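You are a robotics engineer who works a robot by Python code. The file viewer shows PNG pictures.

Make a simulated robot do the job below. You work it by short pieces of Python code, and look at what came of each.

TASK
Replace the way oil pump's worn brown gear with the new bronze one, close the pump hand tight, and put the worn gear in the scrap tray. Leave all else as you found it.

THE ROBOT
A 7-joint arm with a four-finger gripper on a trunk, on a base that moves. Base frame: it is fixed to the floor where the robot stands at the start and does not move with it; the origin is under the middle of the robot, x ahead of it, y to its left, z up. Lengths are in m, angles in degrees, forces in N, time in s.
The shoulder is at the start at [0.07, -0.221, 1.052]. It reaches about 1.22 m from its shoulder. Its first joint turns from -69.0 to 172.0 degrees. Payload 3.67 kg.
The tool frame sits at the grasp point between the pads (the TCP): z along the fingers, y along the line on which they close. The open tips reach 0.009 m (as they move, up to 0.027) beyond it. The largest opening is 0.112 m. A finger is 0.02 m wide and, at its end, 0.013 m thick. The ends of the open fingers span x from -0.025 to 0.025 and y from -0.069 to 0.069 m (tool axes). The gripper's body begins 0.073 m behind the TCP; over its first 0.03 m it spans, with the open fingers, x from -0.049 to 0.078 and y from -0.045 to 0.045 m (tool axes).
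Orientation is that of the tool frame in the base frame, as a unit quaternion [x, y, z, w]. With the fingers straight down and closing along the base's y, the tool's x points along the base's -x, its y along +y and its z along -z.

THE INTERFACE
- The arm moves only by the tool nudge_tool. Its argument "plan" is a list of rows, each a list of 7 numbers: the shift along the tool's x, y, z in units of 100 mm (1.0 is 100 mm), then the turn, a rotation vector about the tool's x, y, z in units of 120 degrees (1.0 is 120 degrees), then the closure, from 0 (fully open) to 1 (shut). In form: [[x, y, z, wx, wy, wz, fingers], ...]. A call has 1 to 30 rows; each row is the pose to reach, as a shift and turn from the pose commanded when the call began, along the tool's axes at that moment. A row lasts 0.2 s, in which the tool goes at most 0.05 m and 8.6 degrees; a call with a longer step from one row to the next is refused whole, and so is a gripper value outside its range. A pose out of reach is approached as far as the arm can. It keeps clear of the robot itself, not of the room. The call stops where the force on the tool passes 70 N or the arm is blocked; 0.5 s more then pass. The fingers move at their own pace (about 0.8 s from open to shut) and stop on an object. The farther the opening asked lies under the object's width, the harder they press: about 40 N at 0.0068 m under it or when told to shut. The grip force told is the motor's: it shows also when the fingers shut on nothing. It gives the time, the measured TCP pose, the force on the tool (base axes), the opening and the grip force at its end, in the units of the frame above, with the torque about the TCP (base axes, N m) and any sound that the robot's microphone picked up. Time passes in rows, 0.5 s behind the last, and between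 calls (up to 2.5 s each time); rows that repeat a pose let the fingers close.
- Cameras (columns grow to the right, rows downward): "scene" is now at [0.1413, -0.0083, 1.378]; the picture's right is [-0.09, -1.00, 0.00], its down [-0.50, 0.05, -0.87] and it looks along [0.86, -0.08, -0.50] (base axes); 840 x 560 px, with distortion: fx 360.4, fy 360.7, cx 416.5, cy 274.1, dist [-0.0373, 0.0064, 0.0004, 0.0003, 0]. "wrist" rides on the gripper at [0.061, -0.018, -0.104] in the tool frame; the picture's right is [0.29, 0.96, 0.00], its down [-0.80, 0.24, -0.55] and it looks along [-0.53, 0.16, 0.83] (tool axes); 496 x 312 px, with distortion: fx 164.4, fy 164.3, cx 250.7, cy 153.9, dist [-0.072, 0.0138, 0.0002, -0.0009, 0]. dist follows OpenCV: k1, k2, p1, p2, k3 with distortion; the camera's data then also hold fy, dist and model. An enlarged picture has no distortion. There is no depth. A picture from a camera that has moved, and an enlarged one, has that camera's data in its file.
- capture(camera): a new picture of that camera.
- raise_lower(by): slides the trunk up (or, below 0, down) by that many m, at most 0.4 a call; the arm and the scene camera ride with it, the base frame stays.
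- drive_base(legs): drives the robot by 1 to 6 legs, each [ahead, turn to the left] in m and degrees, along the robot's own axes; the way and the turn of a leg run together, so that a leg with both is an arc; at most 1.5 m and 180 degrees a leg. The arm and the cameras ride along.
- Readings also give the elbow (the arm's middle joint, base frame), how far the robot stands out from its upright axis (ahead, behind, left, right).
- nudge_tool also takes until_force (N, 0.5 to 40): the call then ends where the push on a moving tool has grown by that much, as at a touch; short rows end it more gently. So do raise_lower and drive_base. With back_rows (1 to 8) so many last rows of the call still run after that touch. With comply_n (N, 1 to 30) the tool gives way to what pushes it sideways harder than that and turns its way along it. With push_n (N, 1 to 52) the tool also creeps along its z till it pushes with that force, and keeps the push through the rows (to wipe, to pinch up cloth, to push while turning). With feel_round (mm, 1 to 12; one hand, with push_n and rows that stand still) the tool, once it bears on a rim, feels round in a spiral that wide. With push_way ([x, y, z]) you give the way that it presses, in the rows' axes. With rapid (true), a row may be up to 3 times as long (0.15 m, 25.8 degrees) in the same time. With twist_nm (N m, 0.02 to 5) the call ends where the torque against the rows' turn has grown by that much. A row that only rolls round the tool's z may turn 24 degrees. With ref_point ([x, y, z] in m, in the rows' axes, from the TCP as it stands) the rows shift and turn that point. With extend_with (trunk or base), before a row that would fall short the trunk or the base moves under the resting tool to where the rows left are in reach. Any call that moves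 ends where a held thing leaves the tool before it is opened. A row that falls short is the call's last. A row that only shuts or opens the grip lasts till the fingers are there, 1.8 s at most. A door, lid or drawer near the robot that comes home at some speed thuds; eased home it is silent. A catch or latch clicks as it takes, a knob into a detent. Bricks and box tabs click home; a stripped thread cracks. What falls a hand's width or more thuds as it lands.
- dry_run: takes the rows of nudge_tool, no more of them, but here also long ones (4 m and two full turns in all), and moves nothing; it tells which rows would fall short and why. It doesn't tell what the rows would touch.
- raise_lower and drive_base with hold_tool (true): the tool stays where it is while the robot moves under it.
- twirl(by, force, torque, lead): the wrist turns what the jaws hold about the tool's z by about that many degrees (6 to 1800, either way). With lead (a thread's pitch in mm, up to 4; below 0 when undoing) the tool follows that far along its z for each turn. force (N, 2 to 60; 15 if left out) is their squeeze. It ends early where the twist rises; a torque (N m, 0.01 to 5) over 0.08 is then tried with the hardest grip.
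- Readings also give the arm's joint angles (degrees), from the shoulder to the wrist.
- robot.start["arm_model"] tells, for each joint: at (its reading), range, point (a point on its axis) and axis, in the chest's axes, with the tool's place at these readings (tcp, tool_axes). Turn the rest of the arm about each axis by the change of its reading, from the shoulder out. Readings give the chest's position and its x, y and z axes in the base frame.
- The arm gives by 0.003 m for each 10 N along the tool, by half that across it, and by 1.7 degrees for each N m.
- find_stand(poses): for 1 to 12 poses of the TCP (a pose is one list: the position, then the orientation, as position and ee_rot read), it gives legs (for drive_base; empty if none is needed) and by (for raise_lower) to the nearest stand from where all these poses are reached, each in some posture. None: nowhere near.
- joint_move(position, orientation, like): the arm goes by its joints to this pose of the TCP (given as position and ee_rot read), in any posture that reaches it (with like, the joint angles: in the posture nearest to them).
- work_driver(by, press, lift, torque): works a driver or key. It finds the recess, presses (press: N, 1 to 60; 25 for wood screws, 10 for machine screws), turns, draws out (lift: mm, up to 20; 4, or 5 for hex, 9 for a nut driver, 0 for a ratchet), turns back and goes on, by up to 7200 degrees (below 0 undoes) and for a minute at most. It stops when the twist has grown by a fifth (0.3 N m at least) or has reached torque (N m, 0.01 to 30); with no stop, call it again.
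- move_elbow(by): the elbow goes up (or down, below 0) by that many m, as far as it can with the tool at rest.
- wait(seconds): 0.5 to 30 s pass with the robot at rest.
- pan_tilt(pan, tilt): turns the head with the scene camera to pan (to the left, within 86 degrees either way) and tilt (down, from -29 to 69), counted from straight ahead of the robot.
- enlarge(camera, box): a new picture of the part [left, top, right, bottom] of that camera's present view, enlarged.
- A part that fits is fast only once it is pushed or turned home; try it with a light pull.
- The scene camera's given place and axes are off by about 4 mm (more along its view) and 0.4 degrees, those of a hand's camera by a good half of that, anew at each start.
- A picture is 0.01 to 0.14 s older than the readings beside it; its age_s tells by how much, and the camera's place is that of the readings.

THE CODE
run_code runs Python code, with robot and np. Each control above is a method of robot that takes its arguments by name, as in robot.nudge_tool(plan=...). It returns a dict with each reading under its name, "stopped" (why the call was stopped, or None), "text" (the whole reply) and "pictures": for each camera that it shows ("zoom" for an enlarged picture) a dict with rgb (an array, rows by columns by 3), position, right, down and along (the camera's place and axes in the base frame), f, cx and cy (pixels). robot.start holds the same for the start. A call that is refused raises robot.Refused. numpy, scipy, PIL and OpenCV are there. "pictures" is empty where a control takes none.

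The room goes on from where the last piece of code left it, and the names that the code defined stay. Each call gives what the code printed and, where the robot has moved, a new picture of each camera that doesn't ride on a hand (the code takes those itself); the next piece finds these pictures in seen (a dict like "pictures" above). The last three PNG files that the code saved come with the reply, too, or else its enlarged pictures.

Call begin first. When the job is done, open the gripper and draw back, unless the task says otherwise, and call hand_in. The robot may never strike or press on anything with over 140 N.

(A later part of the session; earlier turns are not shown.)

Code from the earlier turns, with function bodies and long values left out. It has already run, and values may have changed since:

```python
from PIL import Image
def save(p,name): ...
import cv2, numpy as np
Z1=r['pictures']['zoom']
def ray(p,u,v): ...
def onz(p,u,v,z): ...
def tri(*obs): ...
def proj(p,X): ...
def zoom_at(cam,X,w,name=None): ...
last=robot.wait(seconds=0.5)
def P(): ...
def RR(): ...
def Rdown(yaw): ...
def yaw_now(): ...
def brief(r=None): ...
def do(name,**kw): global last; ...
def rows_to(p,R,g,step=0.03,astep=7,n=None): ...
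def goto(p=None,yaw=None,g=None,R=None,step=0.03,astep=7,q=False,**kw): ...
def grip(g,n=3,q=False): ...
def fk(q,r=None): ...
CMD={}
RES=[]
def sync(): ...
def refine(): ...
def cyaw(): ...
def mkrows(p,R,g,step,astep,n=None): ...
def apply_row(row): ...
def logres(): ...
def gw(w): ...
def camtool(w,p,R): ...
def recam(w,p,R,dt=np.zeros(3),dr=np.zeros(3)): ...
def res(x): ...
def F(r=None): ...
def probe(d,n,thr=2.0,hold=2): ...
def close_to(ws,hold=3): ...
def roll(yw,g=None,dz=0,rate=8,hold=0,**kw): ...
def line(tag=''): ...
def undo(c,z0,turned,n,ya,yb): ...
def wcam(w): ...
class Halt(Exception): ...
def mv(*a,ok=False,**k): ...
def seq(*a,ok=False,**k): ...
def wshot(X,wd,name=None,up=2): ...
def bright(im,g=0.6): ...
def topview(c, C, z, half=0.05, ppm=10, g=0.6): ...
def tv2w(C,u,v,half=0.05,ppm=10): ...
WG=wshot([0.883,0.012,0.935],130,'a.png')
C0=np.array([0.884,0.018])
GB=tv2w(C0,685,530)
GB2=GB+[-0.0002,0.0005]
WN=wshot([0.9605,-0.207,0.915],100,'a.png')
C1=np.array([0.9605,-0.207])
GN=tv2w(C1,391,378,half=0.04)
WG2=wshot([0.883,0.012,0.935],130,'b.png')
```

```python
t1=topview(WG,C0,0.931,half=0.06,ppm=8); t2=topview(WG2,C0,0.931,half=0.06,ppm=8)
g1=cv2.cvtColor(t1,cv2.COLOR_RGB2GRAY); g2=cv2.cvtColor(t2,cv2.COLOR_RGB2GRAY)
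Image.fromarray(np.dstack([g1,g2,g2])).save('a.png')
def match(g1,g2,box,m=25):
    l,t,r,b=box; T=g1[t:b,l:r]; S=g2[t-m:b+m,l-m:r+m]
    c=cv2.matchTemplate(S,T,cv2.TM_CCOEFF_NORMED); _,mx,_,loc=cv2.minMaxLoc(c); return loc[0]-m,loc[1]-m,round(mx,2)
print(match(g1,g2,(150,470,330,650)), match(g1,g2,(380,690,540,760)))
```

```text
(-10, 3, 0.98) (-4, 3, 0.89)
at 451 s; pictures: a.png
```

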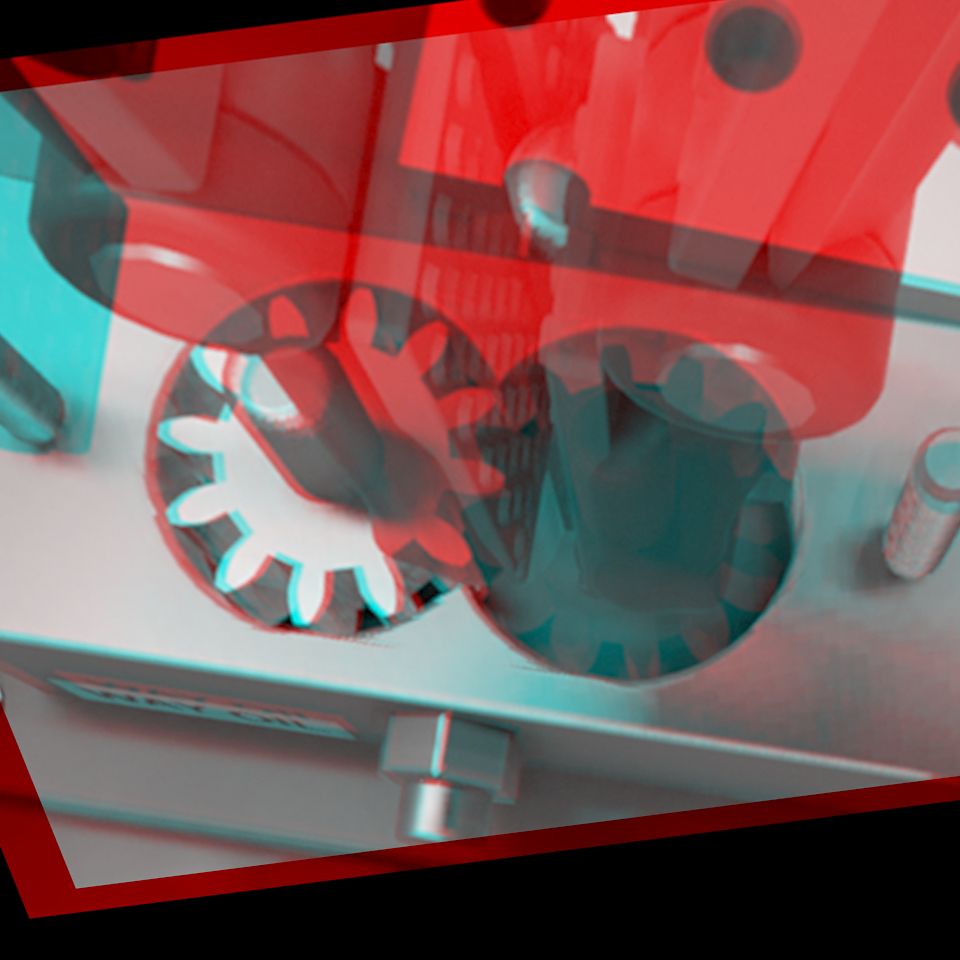

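```python
GI=np.array([0.8807,-0.0004])
mv([*GI,0.982],yaw=-7.3,step=0.004,hold=2)
ZA=zoom_at('scene',[*GB,0.94],70,'b.png')
hit=probe([0,0,-0.001],26,thr=1.5); print(hit)
ZA=zoom_at('scene',[*GB,0.94],70,'a.png')
```

```text
p [0.881  0.0005 0.9809] yaw -7.3 tilt [-0.11  0.01] F [0.6, -0.3, -0.9] T [0.04, 0.0, 0.0] w 0.0046 gf 38.5 stop None {'mean force': [0.08, 0.28, -1.23]}
   cmd [ 0.8807 -0.0004  0.982 ] res mm [ 0.3  0.9 -1.1]
   [ 0.8807 -0.0004  0.981 ] [-0.12  0.16 -1.44] [-0.02, 0.0, 0.04] 0.0046
   [ 0.8807 -0.0004  0.98  ] [-0.32  0.33 -1.89] [0.01, 0.0, 0.0] 0.0046
   [ 0.8807 -0.0004  0.979 ] [ 0.07 -0.07 -1.06] [-0.03, 0.04, 0.01] 0.0046
   [ 0.8807 -0.0004  0.978 ] [-0.45 -0.17 -0.94] [-0.02, 0.02, 0.02] 0.0046
   [ 0.8807 -0.0004  0.977 ] [-0.3  -0.19 -1.99] [-0.01, 0.03, -0.01] 0.0046
   [ 0.8807 -0.0004  0.976 ] [-0.42  0.47 -1.8 ] [0.04, 0.0, -0.04] 0.0046
   [ 0.8807 -0.0004  0.975 ] [ 0.01 -0.26 -1.46] [0.02, 0.02, 0.04] 0.0046
   [ 0.8807 -0.0004  0.974 ] [ 0.07  0.29 -1.95] [0.0, -0.02, 0.01] 0.0046
   [ 0.8807 -0.0004  0.973 ] [-0.43  0.46 -1.5 ] [-0.01, 0.01, -0.01] 0.0046
   [ 0.8807 -0.0004  0.972 ] [-0.05  0.23 -1.42] [0.02, 0.03, 0.0] 0.0046
   [ 0.8807 -0.0004  0.971 ] [-0.03 -0.07 -1.7 ] [0.0, -0.01, 0.0] 0.0046
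   [ 0.8807 -0.0004  0.97  ] [-0.39  1.09 -1.18] [0.01, 0.02, 0.01] 0.0046
   [ 0.8807 -0.0004  0.969 ] [-0.65  1.47 -1.53] [0.03, 0.05, -0.01] 0.0046
   [ 0.8807 -0.0004  0.968 ] [-0.21  1.36 -1.16] [0.05, -0.01, -0.02] 0.0046
   [ 0.8807 -0.0004  0.967 ] [ 0.62  1.99 -1.43] [0.09, -0.04, 0.02] 0.0046
   [ 0.8807 -0.0004  0.966 ] [ 0.08  1.27 -0.94] [0.07, -0.02, 0.02] 0.0046
   [ 0.8807 -0.0004  0.965 ] [-0.58  1.09  0.71] [0.06, 0.01, 0.0] 0.0046
   [ 0.8807 -0.0004  0.964 ] [-0.26  3.53  2.56] [0.17, 0.01, -0.04] 0.0046
True
at 465 s; pictures: scene, b.png, a.png
```

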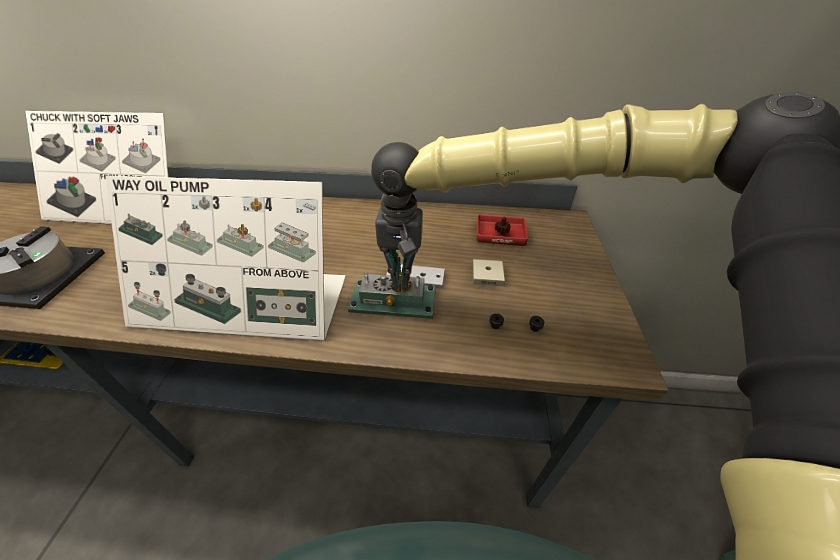

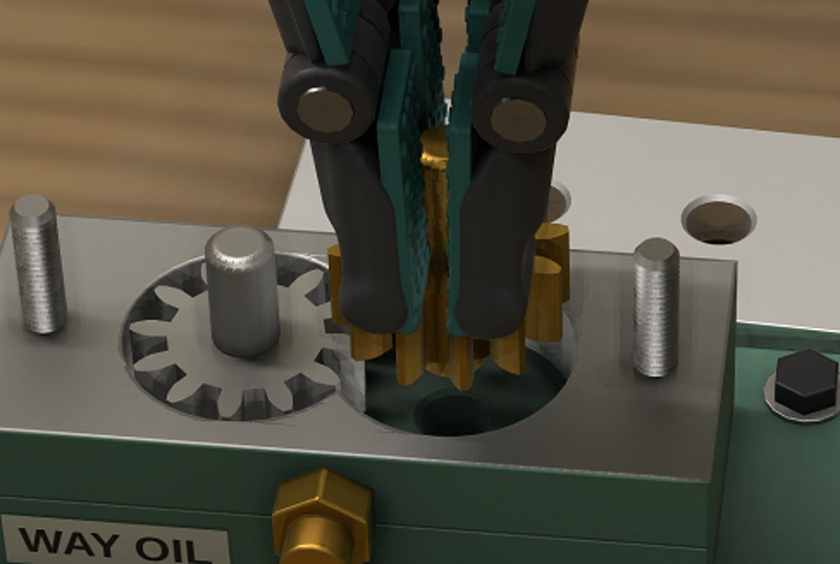

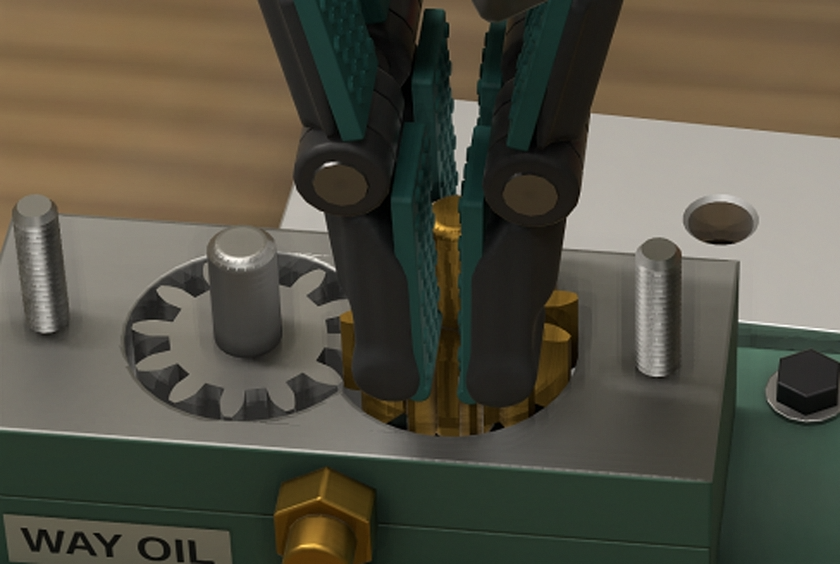

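```python
def sink(zmin,dz=0.001,fmax=4.0,gain=0.00015,n=30):
    for i in range(n):
        f=F(); d=np.clip(f[:2]*gain,-0.0006,0.0006)*(np.abs(f[:2])>0.6)
        down=-dz if (f[2]<fmax and CMD['p'][2]>zmin) else 0
        if down==0 and not d.any(): break
        mv(d=[*d,down],hold=3,q=True); print('  ',CMD['p'],F(),last['wrist_torque'],last['grip_width'])
mv(d=[0,0.0007,0.0005],hold=3,q=True); line()
sink(0.955,fmax=3.0,n=14)
ZA=zoom_at('scene',[*GB,0.94],70,'a.png')
```

```text
z 0.9645 yaw -7.5 [-0.07  1.19 -1.33] [0.06, 0.0, 0.01] 0.0046 38.5 []
   [0.8807 0.0005 0.9635] [ 0.16  0.3  -1.52] [0.01, -0.04, -0.02] 0.0046
   [0.8807 0.0005 0.9625] [ 0.83  0.71 -1.63] [0.06, -0.08, 0.02] 0.0046
   [0.8808 0.0006 0.9615] [ 0.04  0.86 -1.05] [0.04, 0.01, -0.04] 0.0046
   [0.8808 0.0007 0.9605] [ 1.05  0.46 -1.38] [0.08, -0.07, 0.03] 0.0046
   [0.881  0.0007 0.9595] [-0.05 -0.02 -1.63] [0.01, -0.02, -0.02] 0.0046
   [0.881  0.0007 0.9585] [-0.1   0.06 -1.39] [-0.03, 0.0, -0.01] 0.0046
   [0.881  0.0007 0.9575] [ 1.56  1.2  -0.79] [0.04, -0.08, -0.01] 0.0046
   [0.8812 0.0009 0.9565] [ 0.24  0.72 -1.41] [0.02, -0.02, -0.01] 0.0046
   [0.8812 0.001  0.9555] [-0.16  0.93 -1.01] [0.04, 0.0, -0.02] 0.0046
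   [0.8812 0.0011 0.9545] [-0.66  0.87  0.58] [0.08, -0.04, -0.01] 0.0046
   [0.8811 0.0013 0.9545] [-1.1   1.41  3.04] [0.01, -0.01, -0.02] 0.0046
   [0.881  0.0015 0.9545] [1.64 0.79 3.2 ] [0.05, -0.06, 0.05] 0.0046
   [0.8812 0.0016 0.9545] [-0.72 -1.12  2.92] [0.02, -0.03, 0.01] 0.0046
   [0.8811 0.0014 0.9545] [-0.61 -1.1   2.62] [0.0, -0.04, 0.0] 0.0046
at 479 s; pictures: scene, a.png
```

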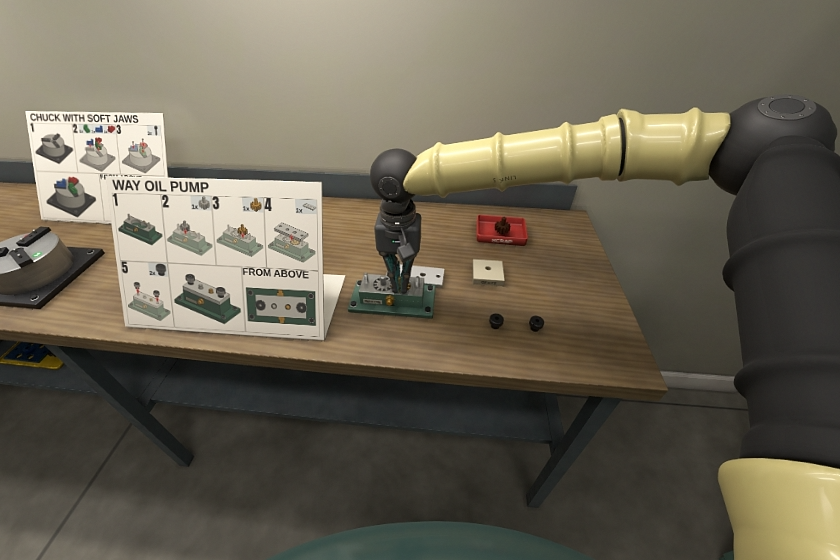

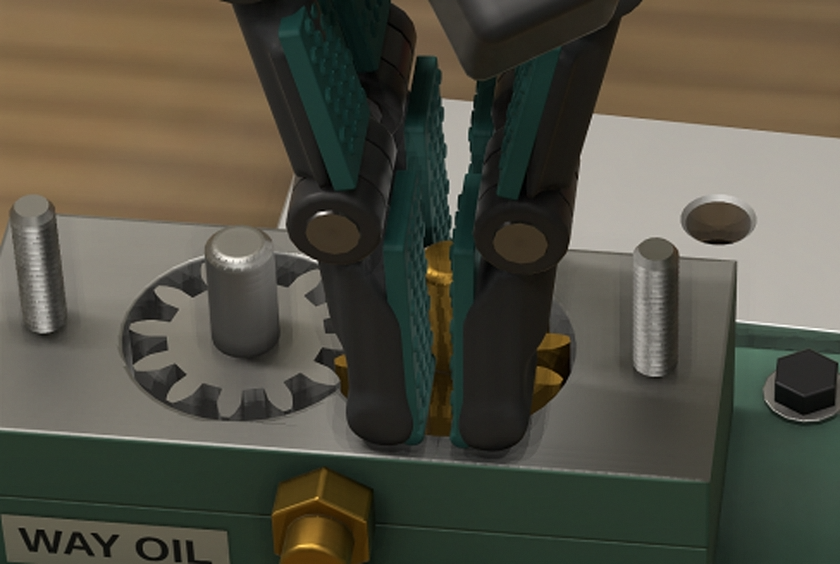

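```python
mv(d=[0,0,0.0015],hold=1,q=True); line()
mv(g=gw(0.012),hold=2,q=True); line()
mv(d=[0,0,0.004],g=gw(0.018),hold=1,q=True); line()
mv(d=[0,0,0.035],step=0.008,q=True)
mv([0.881,0.0,1.02],yaw=-9.5,g=gw(0.07),hold=2)
WG3=wshot([0.883,0.012,0.935],130)
Image.fromarray(topview(WG3,C0,0.931)).save('b.png')
ZA=zoom_at('scene',[0.878,0.012,0.93],90,'a.png')
```

```text
z 0.9560 yaw -7.3 [1.4 0.  1.4] [0.0, -0.07, -0.02] 0.0046 38.1 []
 z 0.9560 yaw -7.3 [ 0.14 -0.98  1.89] [0.0, -0.02, 0.02] 0.0119 0.1 []
 z 0.9600 yaw -7.3 [-0.4 -0.1  0.3] [-0.01, -0.02, 0.0] 0.0181 0.2 []
p [0.8799 0.001  1.0169] yaw -9.5 tilt [0.01 0.11] F [-0.1, -0.5, 0.0] T [0.01, 0.0, -0.02] w 0.0704 gf 0.1 stop None {'mean force': [-0.15, -0.29, 0.73]}
   cmd [0.881 0.    1.02 ] res mm [-1.1  1.  -3.1]
at 483 s; pictures: scene, b.png, a.png
```

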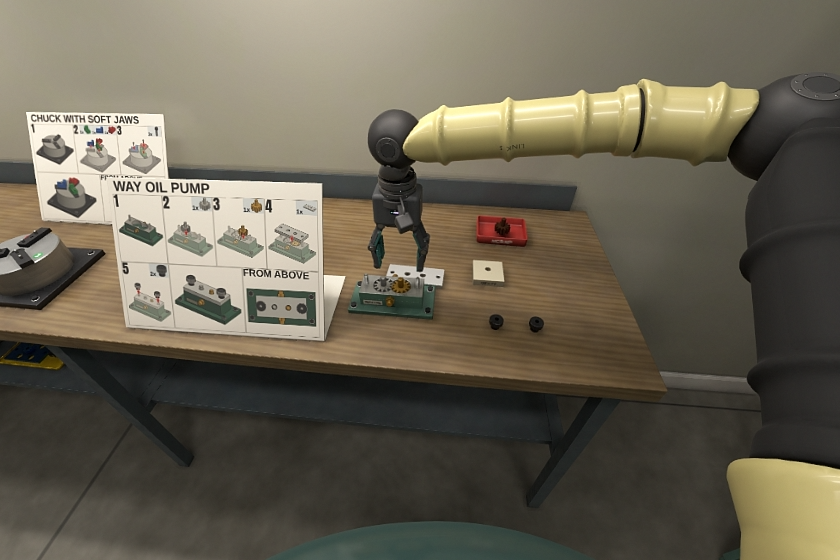

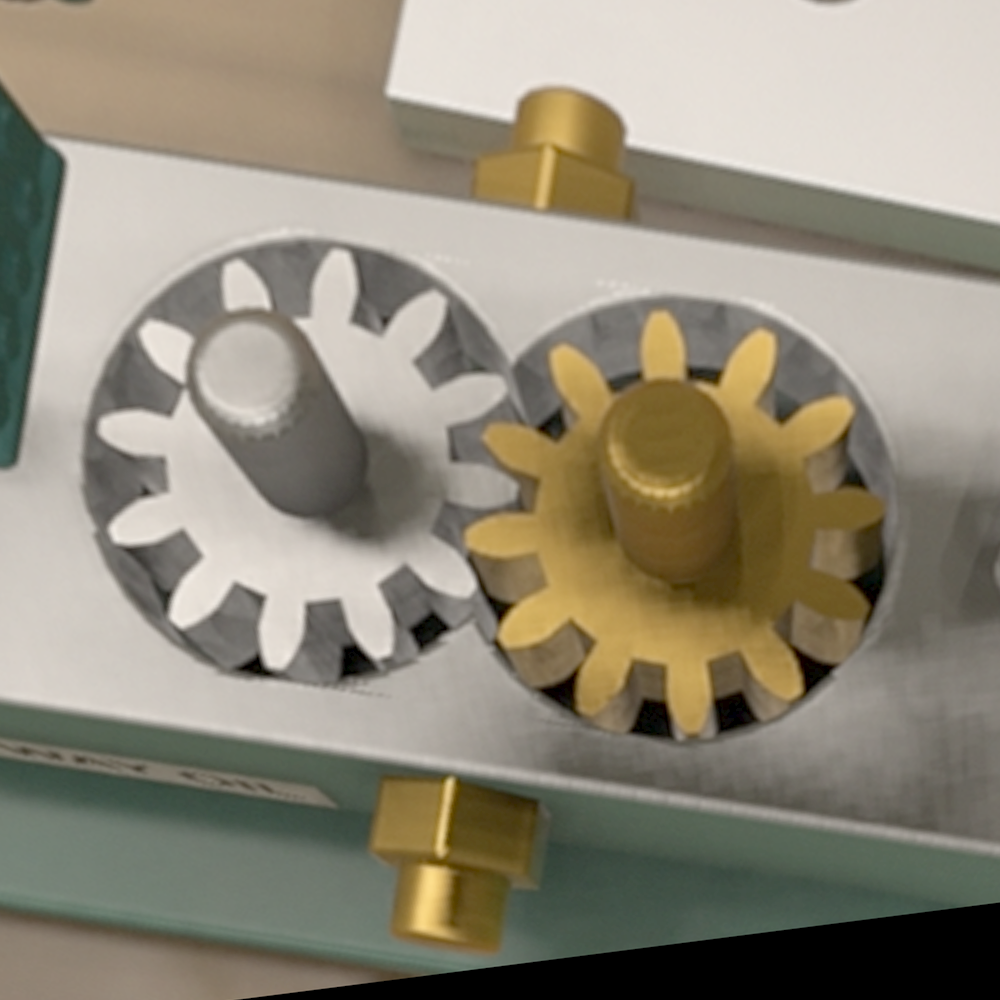

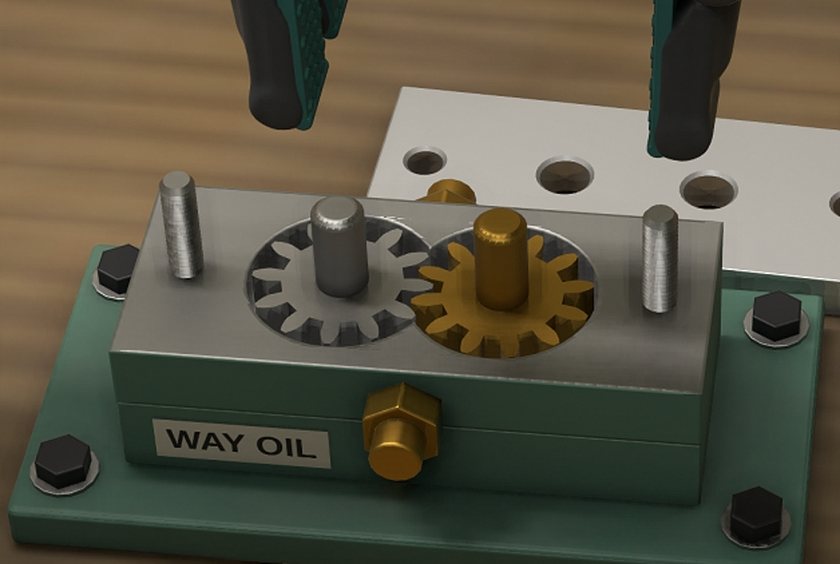

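```python
RES.clear()
mv([0.92,-0.02,1.02],yaw=-55,q=True,hold=1); mv([0.96,-0.036,1.02],yaw=-101.5,g=gw(0.012),q=True,hold=1)
for z in [1.0,0.98,0.96,0.95]: mv([0.96,-0.036,z],q=True,hold=1)
refine()
mv([0.961,-0.037,0.926],yaw=-101.5,step=0.008,hold=2)
hit=probe([0,0,-0.001],14,thr=7); print(hit)
A1=zoom_at('scene',[0.95,-0.03,0.90],120,'b.png')
if hit:
    for i in range(4):
        mv(d=[0.01,-0.002,0],step=0.003,hold=2,q=True); line()
A1=zoom_at('scene',[0.95,-0.03,0.90],120,'a.png')
```

```text
refine 6 [-0.2833 -0.25   -1.1667] [-0.1163  0.2066  0.1366]
p [ 0.9612 -0.0359  0.926 ] yaw -101.8 tilt [ 0.32 -0.03] F [-0.6, 1.0, -0.4] T [0.03, -0.01, -0.01] w 0.0114 gf 0.0 stop None {'mean force': [0.41, 0.2, -0.23]}
   cmd [ 0.961 -0.037  0.926] res mm [0.2 1.1 0. ]
   [ 0.961 -0.037  0.925] [-0.1   0.   -0.12] [0.01, -0.01, 0.0] 0.0114
   [ 0.961 -0.037  0.924] [ 0.24 -0.35  0.2 ] [0.02, 0.02, 0.01] 0.0114
   [ 0.961 -0.037  0.923] [0.1  0.02 0.01] [0.02, 0.02, 0.02] 0.0114
   [ 0.961 -0.037  0.922] [ 0.02 -0.02 -0.17] [0.01, -0.01, -0.01] 0.0114
   [ 0.961 -0.037  0.921] [ 0.2  -0.49 -0.01] [-0.01, 0.01, 0.01] 0.0114
   [ 0.961 -0.037  0.92 ] [-0.47  0.17  0.43] [0.0, -0.03, 0.01] 0.0114
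   [ 0.961 -0.037  0.919] [-0.33  0.4   0.29] [-0.01, 0.02, 0.05] 0.0114
   [ 0.961 -0.037  0.918] [-0.71 -1.24  3.37] [0.0, 0.05, 0.02] 0.0114
   [ 0.961 -0.037  0.917] [-0.3   0.31  5.38] [-0.05, 0.08, 0.01] 0.0114
   [ 0.961 -0.037  0.916] [-1.28 -1.93  7.09] [0.01, 0.08, 0.09] 0.0114
True
 z 0.9160 yaw -101.8 [-2.19  0.5   5.27] [0.0, 0.14, 0.0] 0.0114 1.4 []
 z 0.9160 yaw -101.8 [-1.81 -0.1   4.77] [0.0, 0.11, 0.01] 0.0114 0.3 []
 z 0.9160 yaw -101.8 [-2.2   0.19  4.04] [0.01, 0.11, 0.02] 0.0114 0.2 []
 z 0.9160 yaw -101.8 [-1.88  0.21  4.64] [-0.02, 0.14, -0.03] 0.0114 0.5 []
at 503 s; pictures: scene, b.png, a.png
```

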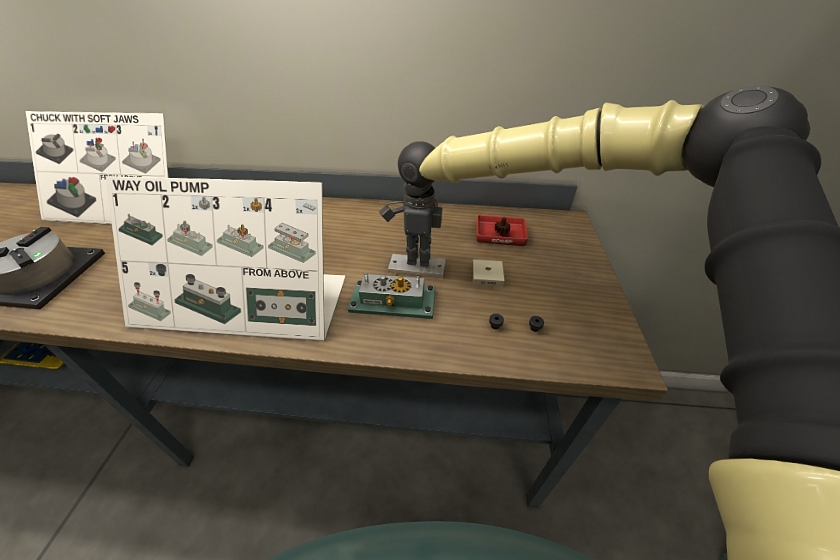

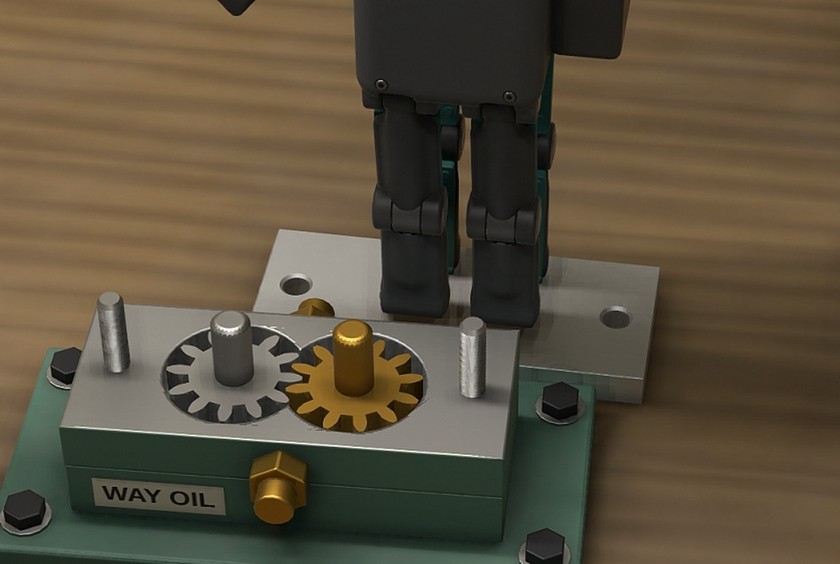

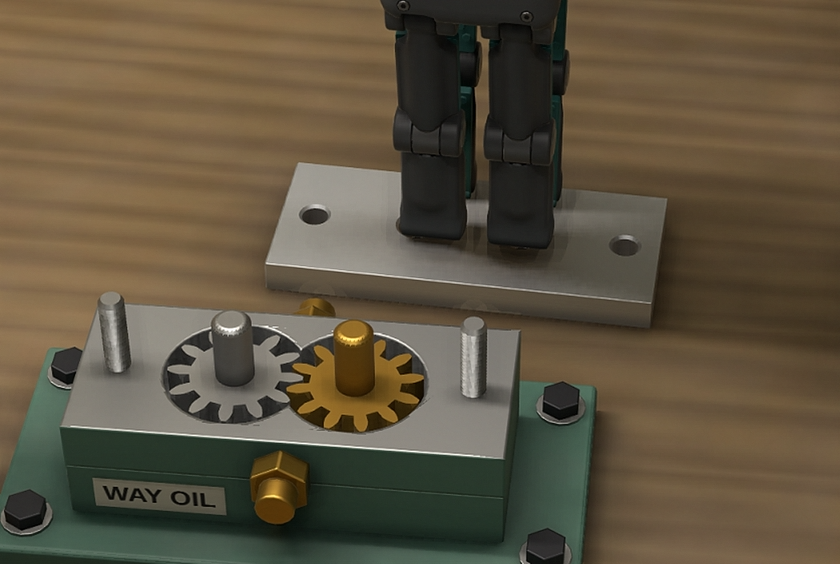

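```python
mv(d=[0,0,0.02],step=0.005,q=True)
mv([0.997,-0.043,0.975],g=gw(0.08),hold=2)
WC=wshot([0.997,-0.035,0.892],190,'a.png')
C2=np.array([0.997,-0.043]); Image.fromarray(topview(WC,C2,0.892,half=0.08,ppm=6,g=1)).save('b.png')
```

```text
p [ 0.9954 -0.042   0.9769] yaw -101.7 tilt [0.25 0.06] F [0.5, 0.5, -1.2] T [0.02, -0.02, 0.0] w 0.0804 gf 0.2 stop None {'mean force': [-0.03, 0.27, 0.21]}
   cmd [ 0.997 -0.043  0.975] res mm [-1.6  1.   1.9]
at 505 s; pictures: scene, a.png, b.png
```

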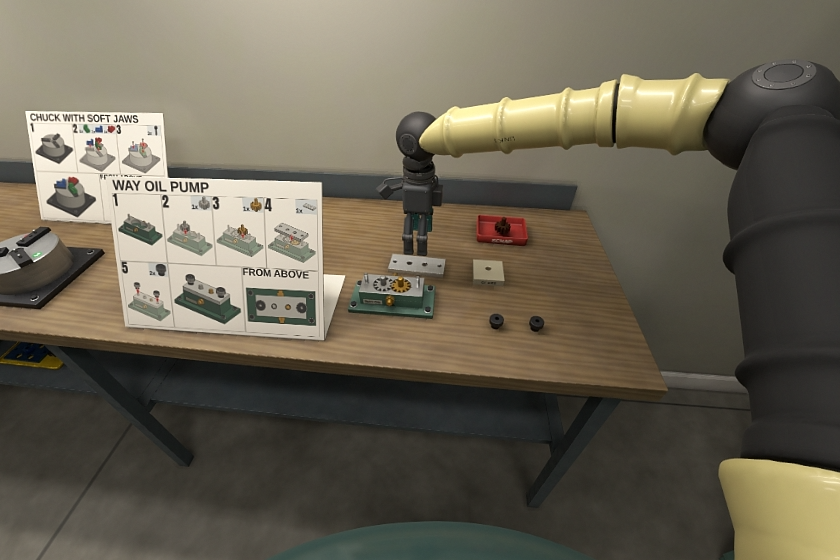

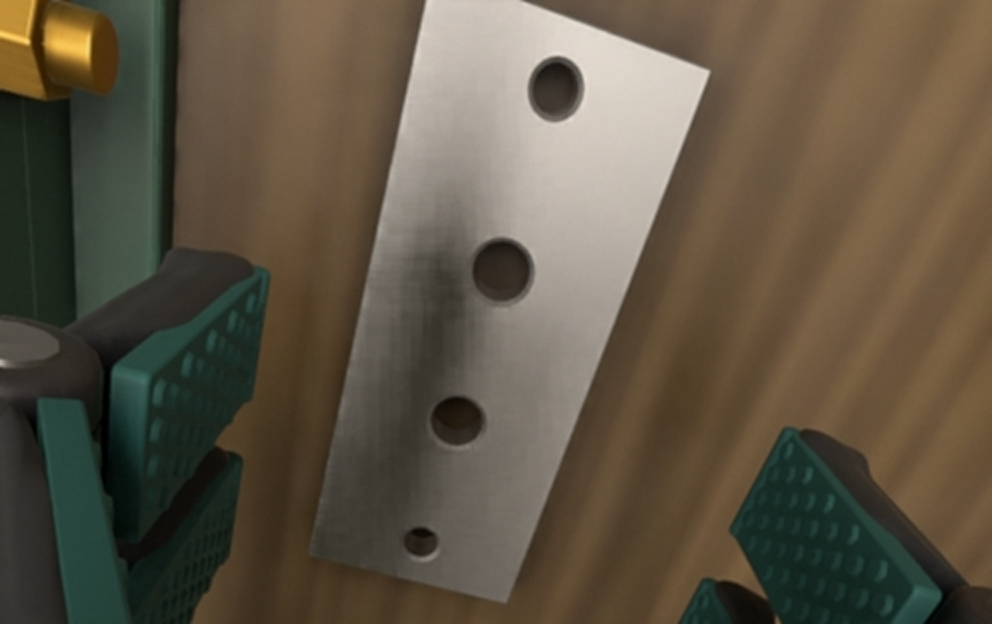

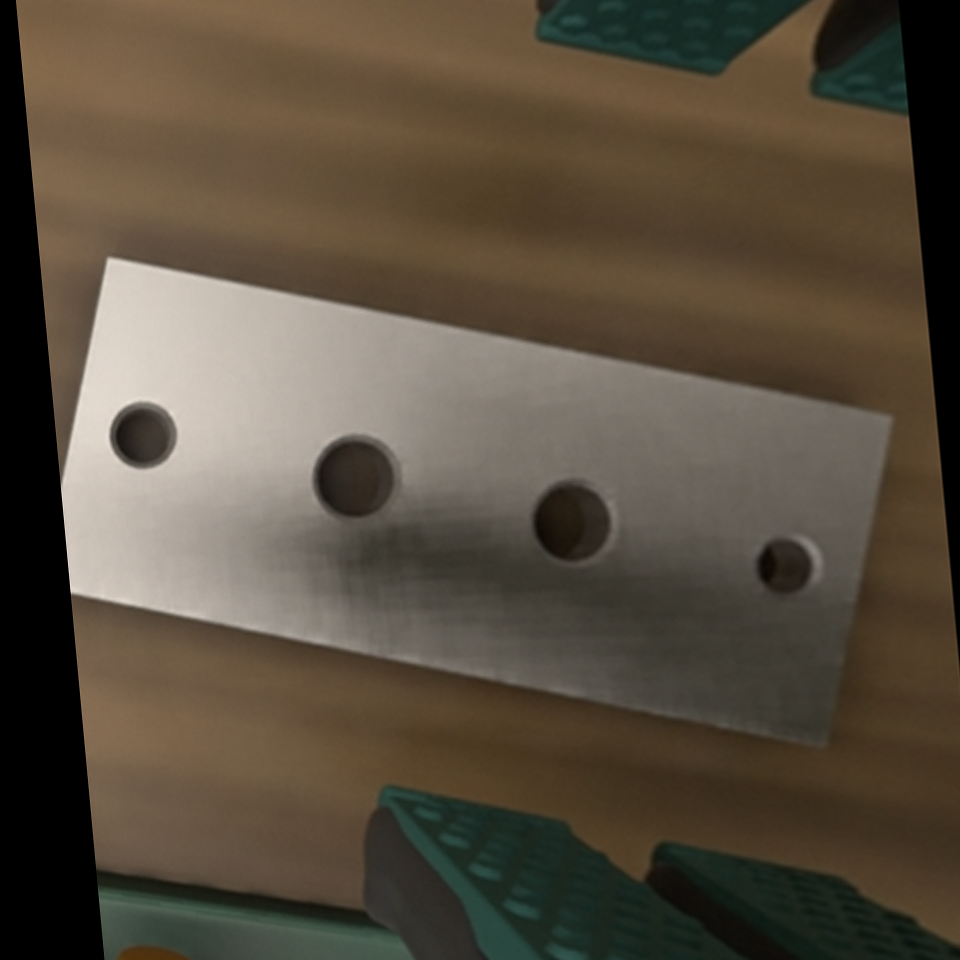

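```python
PCv=tv2w(C2,466.5,499.5,half=0.08,ppm=6); print(PCv)
mv([*PCv,0.93],yaw=-101.45,g=gw(0.066),step=0.01,hold=1,q=True)
mv([*PCv,0.911],step=0.004,hold=2,q=True); line()
hit=probe([0,0,-0.0007],14,thr=1.2); print(hit)
zt=CMD['p'][2]+F()[2]/3300; print('table contact',zt)
mv([*PCv,zt+0.0018],hold=1,q=True)
close_to([0.0595,0.0495])
A1=zoom_at('scene',[*PCv,0.90],90,'a.png')
Wh0=wshot([*PCv,0.892],190,'b.png')
```

```text
[ 0.9937 -0.0408]
 z 0.9110 yaw -101.7 [-0.19  0.05  0.03] [-0.02, 0.0, 0.02] 0.0656 0.0 []
   [ 0.9937 -0.0408  0.9103] [ 0.01  0.01 -0.02] [0.0, 0.01, 0.0] 0.0656
   [ 0.9937 -0.0408  0.9096] [0.16 0.15 0.22] [0.01, -0.02, 0.0] 0.0656
   [ 0.9937 -0.0408  0.9089] [-0.46  0.22  0.41] [0.02, 0.02, 0.01] 0.0656
   [ 0.9937 -0.0408  0.9082] [-0.79  0.14 -0.11] [-0.04, 0.0, -0.01] 0.0656
   [ 0.9937 -0.0408  0.9075] [0.17 0.21 0.  ] [-0.01, 0.02, 0.0] 0.0656
   [ 0.9937 -0.0408  0.9068] [ 0.23  0.15 -0.33] [0.01, 0.02, 0.01] 0.0656
   [ 0.9937 -0.0408  0.9061] [-0.04  0.32  0.2 ] [0.0, 0.01, 0.0] 0.0656
   [ 0.9937 -0.0408  0.9054] [ 0.04 -0.32 -0.23] [-0.04, 0.02, -0.04] 0.0656
   [ 0.9937 -0.0408  0.9047] [-0.43  0.17  0.31] [0.0, 0.02, 0.01] 0.0656
   [ 0.9937 -0.0408  0.904 ] [0.42 0.18 0.33] [-0.02, 0.01, 0.04] 0.0656
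   [ 0.9937 -0.0408  0.9033] [ 0.59 -0.82  2.48] [-0.02, 0.11, 0.0] 0.0656
True
table contact 0.9040515151515148
  ask 0.0595 w 0.0595 gf 0.0 F [ 0.    0.07 -0.11] T [-0.01, -0.02, -0.02]
  ask 0.0495 w 0.0559 gf 39.9 F [ 0.11 -0.02  0.54] T [-0.17, -0.04, -0.07]
at 519 s; pictures: scene, a.png, b.png
```

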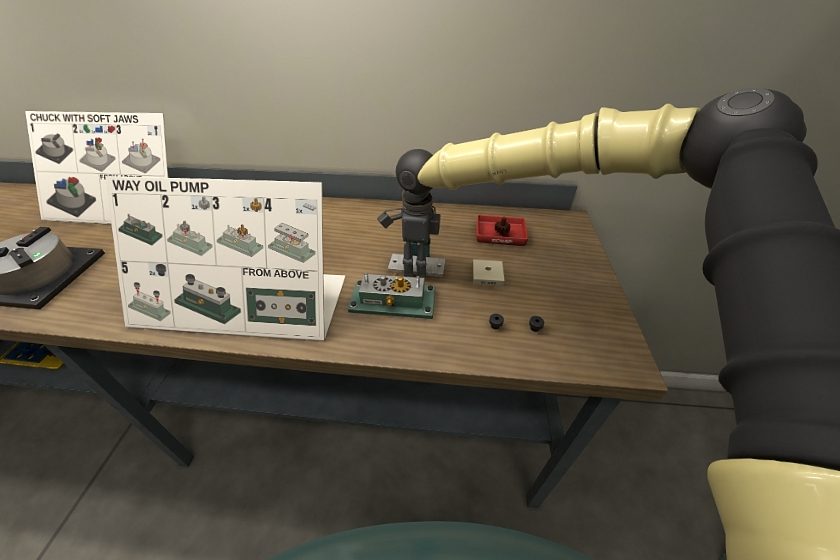

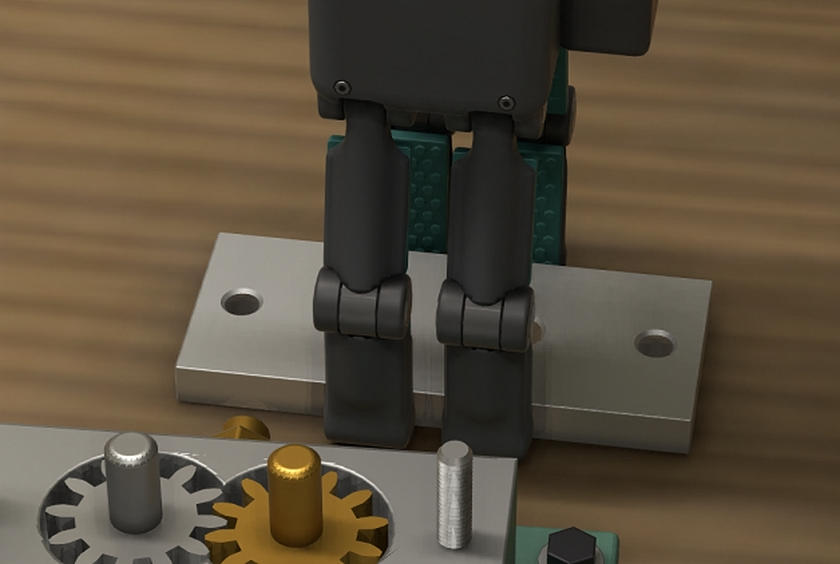

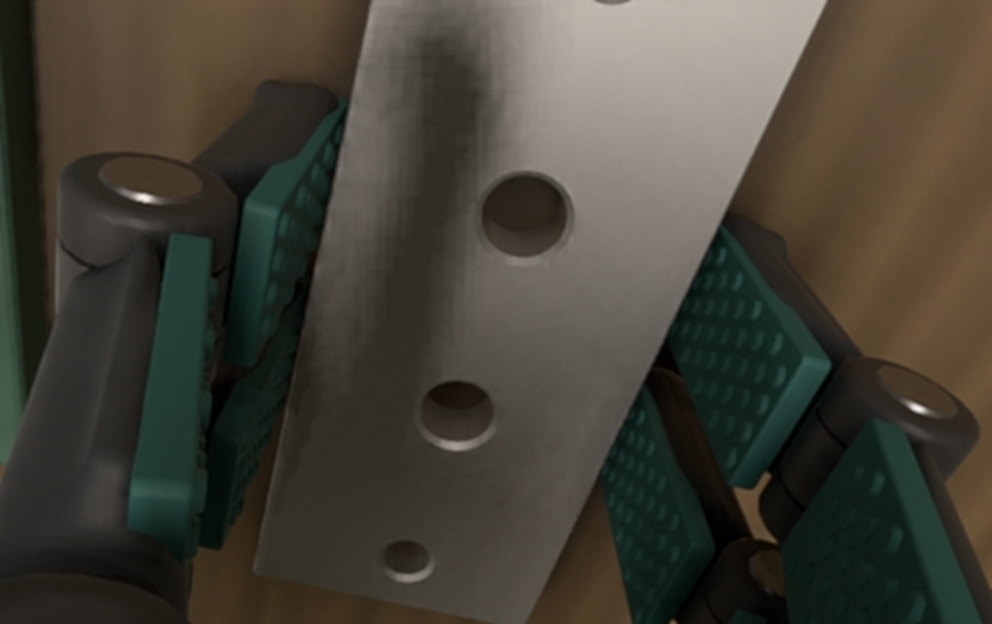

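```python
zCg=CMD['p'][2]
HB=[180,60,360,173]
def hand(): return robot.enlarge(camera='wrist',box=HB)['pictures']['zoom']
H=[hand()]
mv(d=[0,0,0.005],step=0.002,hold=2,q=True); line(); H.append(hand())
do('wait',seconds=8); line(); H.append(hand())
mv(d=[0.03,0,0],step=0.015,hold=1,q=True); mv(d=[-0.03,0,0],step=0.015,hold=2,q=True); line(); H.append(hand())
Image.fromarray(np.vstack([np.hstack([h['rgb'] for h in H[:2]]),np.hstack([h['rgb'] for h in H[2:]])])).save('a.png')
```

```text
z 0.9109 yaw -101.9 [-0.49 -0.06 -2.18] [0.0, 0.01, -0.01] 0.0559 39.4 []
 z 0.9109 yaw -101.9 [-0.06  0.05 -2.25] [-0.01, 0.02, -0.02] 0.0559 39.6 []
 z 0.9109 yaw -101.9 [-0.21 -0.18 -2.08] [0.03, 0.02, -0.01] 0.0559 39.4 []
at 530 s; pictures: scene, a.png
```

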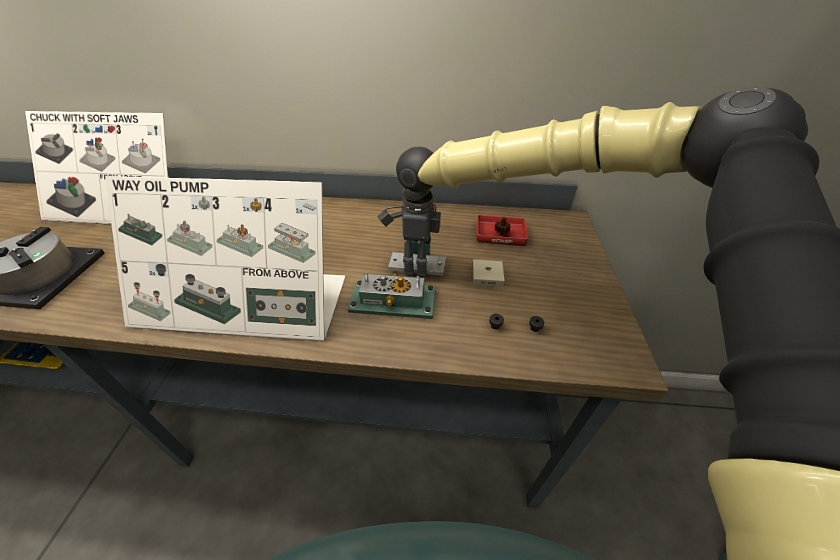

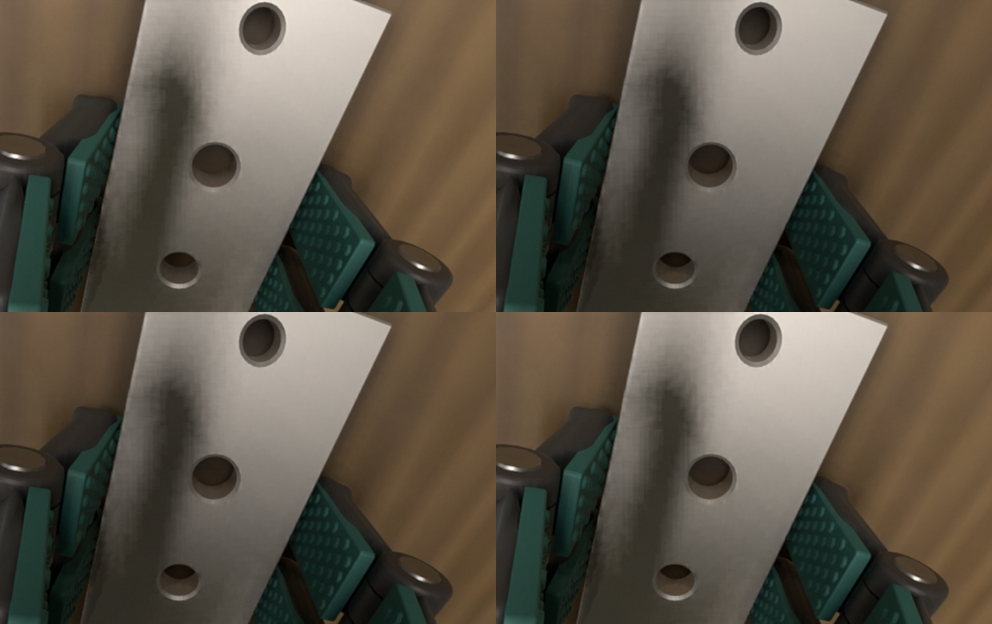

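```python
mv([*PCv,0.989],step=0.006,hold=2,q=True); line()
CC=np.array([0.8847,0.0186]); V=np.array([np.cos(np.radians(-9.6)),np.sin(np.radians(-9.6))])
mv([*(CC+0.06*V),0.989],yaw=-99.3,step=0.006,hold=2,q=True); line()
Wp=wshot([*(CC+0.03*V+[0.002,0.012]),0.95],230,'a.png')
A1=zoom_at('scene',[0.90,0.01,0.95],100,'b.png')
```

```text
z 0.9890 yaw -101.9 [-0.07 -0.33 -2.63] [-0.01, -0.03, 0.0] 0.0559 39.9 []
 z 0.9890 yaw -99.3 [ 0.04 -0.06 -2.61] [0.0, -0.02, -0.02] 0.0559 39.1 []
at 536 s; pictures: scene, a.png, b.png
```

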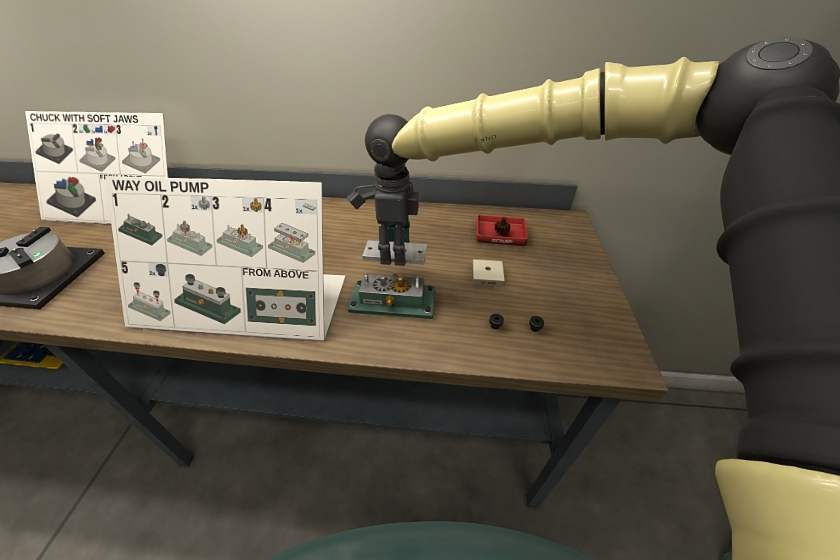

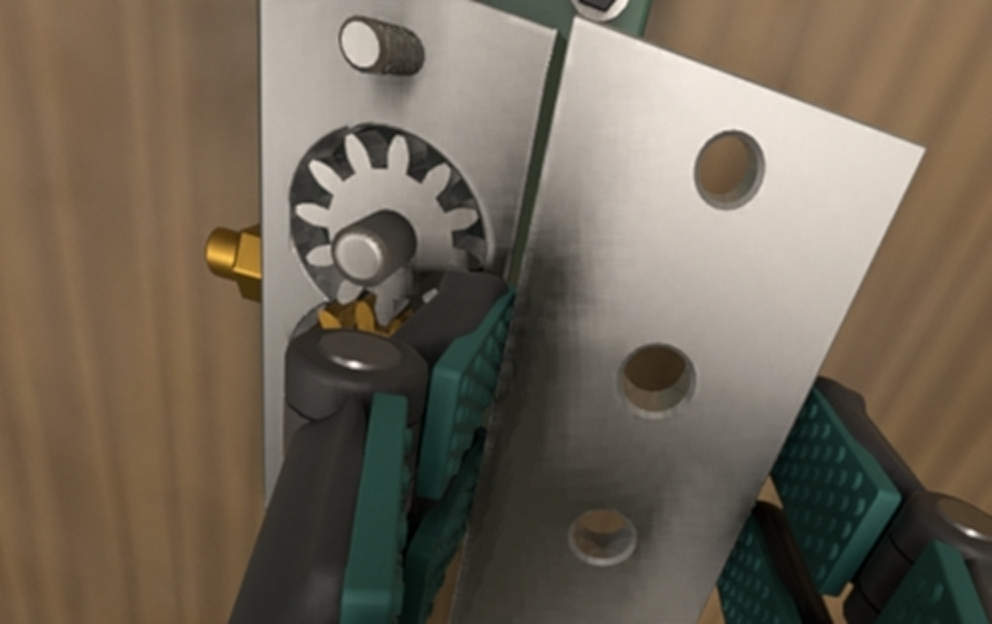

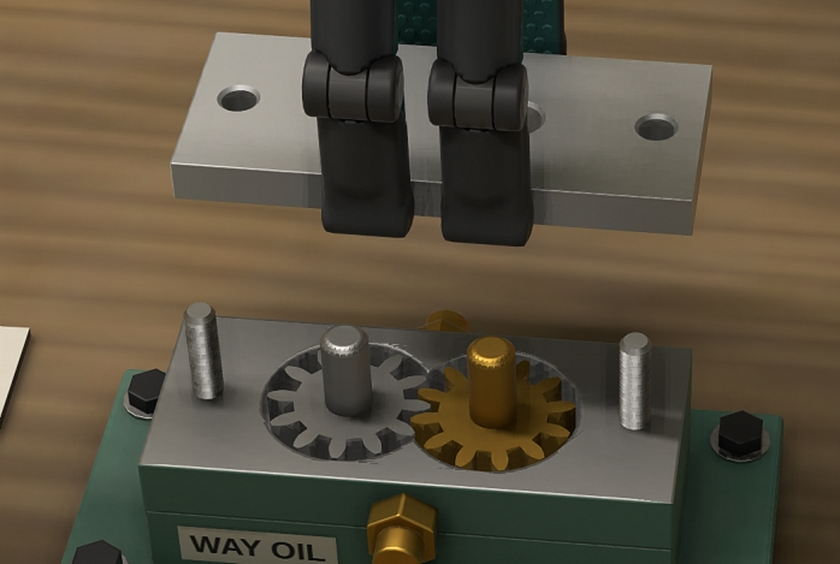

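```python
for z in [0.975,0.977,0.979]:
    h=[onz(Wp,*uv,z) for uv in [(729,170),(657,380),(603,537)]]; print(z,h,np.linalg.norm(h[0]-h[2]), np.degrees(np.arctan2(*(h[0]-h[2])[:2])), 'corners',onz(Wp,576,16,z),onz(Wp,925,149,z))
for dz in [0,0.002,0.004]:
    print(dz,'stud',onz(Wp,361,43,0.957+dz),'steel',onz(Wp,358,256,0.951+dz),'corner',onz(Wp,557,32,0.9316+dz),'front edge',onz(Wp,261,0,0.9316+dz),onz(Wp,265,500,0.9316+dz))
print('scene')
for z in [0.973,0.975,0.977]:
    a,b=onz(A1,238,98,z),onz(A1,656,127,z); print(z,a,b,np.linalg.norm(a-b),np.degrees(np.arctan2(*(a-b)[:2])))
a,b=onz(A1,199,310,0.957),onz(A1,637,340,0.957); print(a,b,np.linalg.norm(a-b),np.degrees(np.arctan2(*(a-b)[:2])))
a,b=onz(A1,171,163,0.975),onz(A1,697,200,0.975); print(a,b,np.linalg.norm(a-b),np.degrees(np.arctan2(*(a-b)[:2])))
a,b=onz(A1,139,463,0.9316),onz(A1,672,502,0.9316); print(a,b,np.linalg.norm(a-b),np.degrees(np.arctan2(*(a-b)[:2])))
print(CMD['p'])
```

```text
0.975 [array([0.9529, 0.0625, 0.975 ]), array([0.9471, 0.0264, 0.975 ]), array([ 0.941 , -0.0108,  0.975 ])] 0.07425929618521407 9.164027401528624 corners [0.927  0.0787 0.975 ] [0.9827 0.0694 0.975 ]
0.977 [array([0.9526, 0.0627, 0.977 ]), array([0.9468, 0.0272, 0.977 ]), array([ 0.9409, -0.0094,  0.977 ])] 0.07299822744678798 9.164027401528571 corners [0.9271 0.0786 0.977 ] [0.9819 0.0694 0.977 ]
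0.979 [array([0.9522, 0.0628, 0.979 ]), array([0.9466, 0.0279, 0.979 ]), array([ 0.9408, -0.008 ,  0.979 ])] 0.07173715870836189 9.164027401528603 corners [0.9272 0.0785 0.979 ] [0.981  0.0694 0.979 ]
0 stud [0.8904 0.0716 0.957 ] steel [0.8847 0.0356 0.951 ] corner [0.9207 0.0785 0.9316] front edge [0.8636 0.076  0.9316] [ 0.8451 -0.0407  0.9316]
0.002 stud [0.8911 0.0716 0.959 ] steel [0.8854 0.0361 0.953 ] corner [0.9208 0.0784 0.9336] front edge [0.8645 0.0759 0.9336] [ 0.8462 -0.0393  0.9336]
0.004 stud [0.8917 0.0716 0.961 ] steel [0.8861 0.0366 0.955 ] corner [0.921  0.0783 0.9356] front edge [0.8654 0.0759 0.9356] [ 0.8473 -0.0379  0.9356]
scene
0.973 [0.9503 0.0569 0.973 ] [ 0.9319 -0.0497  0.973 ] 0.10820651739085081 9.789335067023472
0.975 [0.9477 0.0567 0.975 ] [ 0.9294 -0.0495  0.975 ] 0.10775584468201767 9.78933506702358
0.977 [0.9451 0.0564 0.977 ] [ 0.9269 -0.0493  0.977 ] 0.10730517197318441 9.789335067023456
[0.8869 0.0656 0.957 ] [ 0.8696 -0.041   0.957 ] 0.10799393230695312 9.221753339459093
[0.9223 0.0724 0.975 ] [ 0.9    -0.0577  0.975 ] 0.13201333527550166 9.7044237437866
[0.8601 0.0814 0.9316] [ 0.8391 -0.0476  0.9316] 0.13069952325180784 9.276580266432255
[0.9439 0.0086 0.989 ]
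at 536 s; pictures: none, as the robot has not moved
```

```python
CI=np.array([0.8836,0.0174])
mv([*CI,0.989],yaw=-98.85,step=0.005,hold=2,q=True); line()
mv([*CI,0.9855],step=0.002,hold=2,q=True); line()
Wp=wshot([0.892,0.062,0.97],150,'a.png')
A1=zoom_at('scene',[0.878,0.012,0.95],100,'b.png')
```

```text
z 0.9890 yaw -98.8 [ 0.17  0.3  -2.21] [0.0, -0.02, -0.01] 0.0559 39.8 []
 z 0.9855 yaw -98.8 [-0.48 -0.25 -2.21] [-0.01, -0.01, -0.02] 0.0559 39.2 []
at 541 s; pictures: scene, a.png, b.png
```

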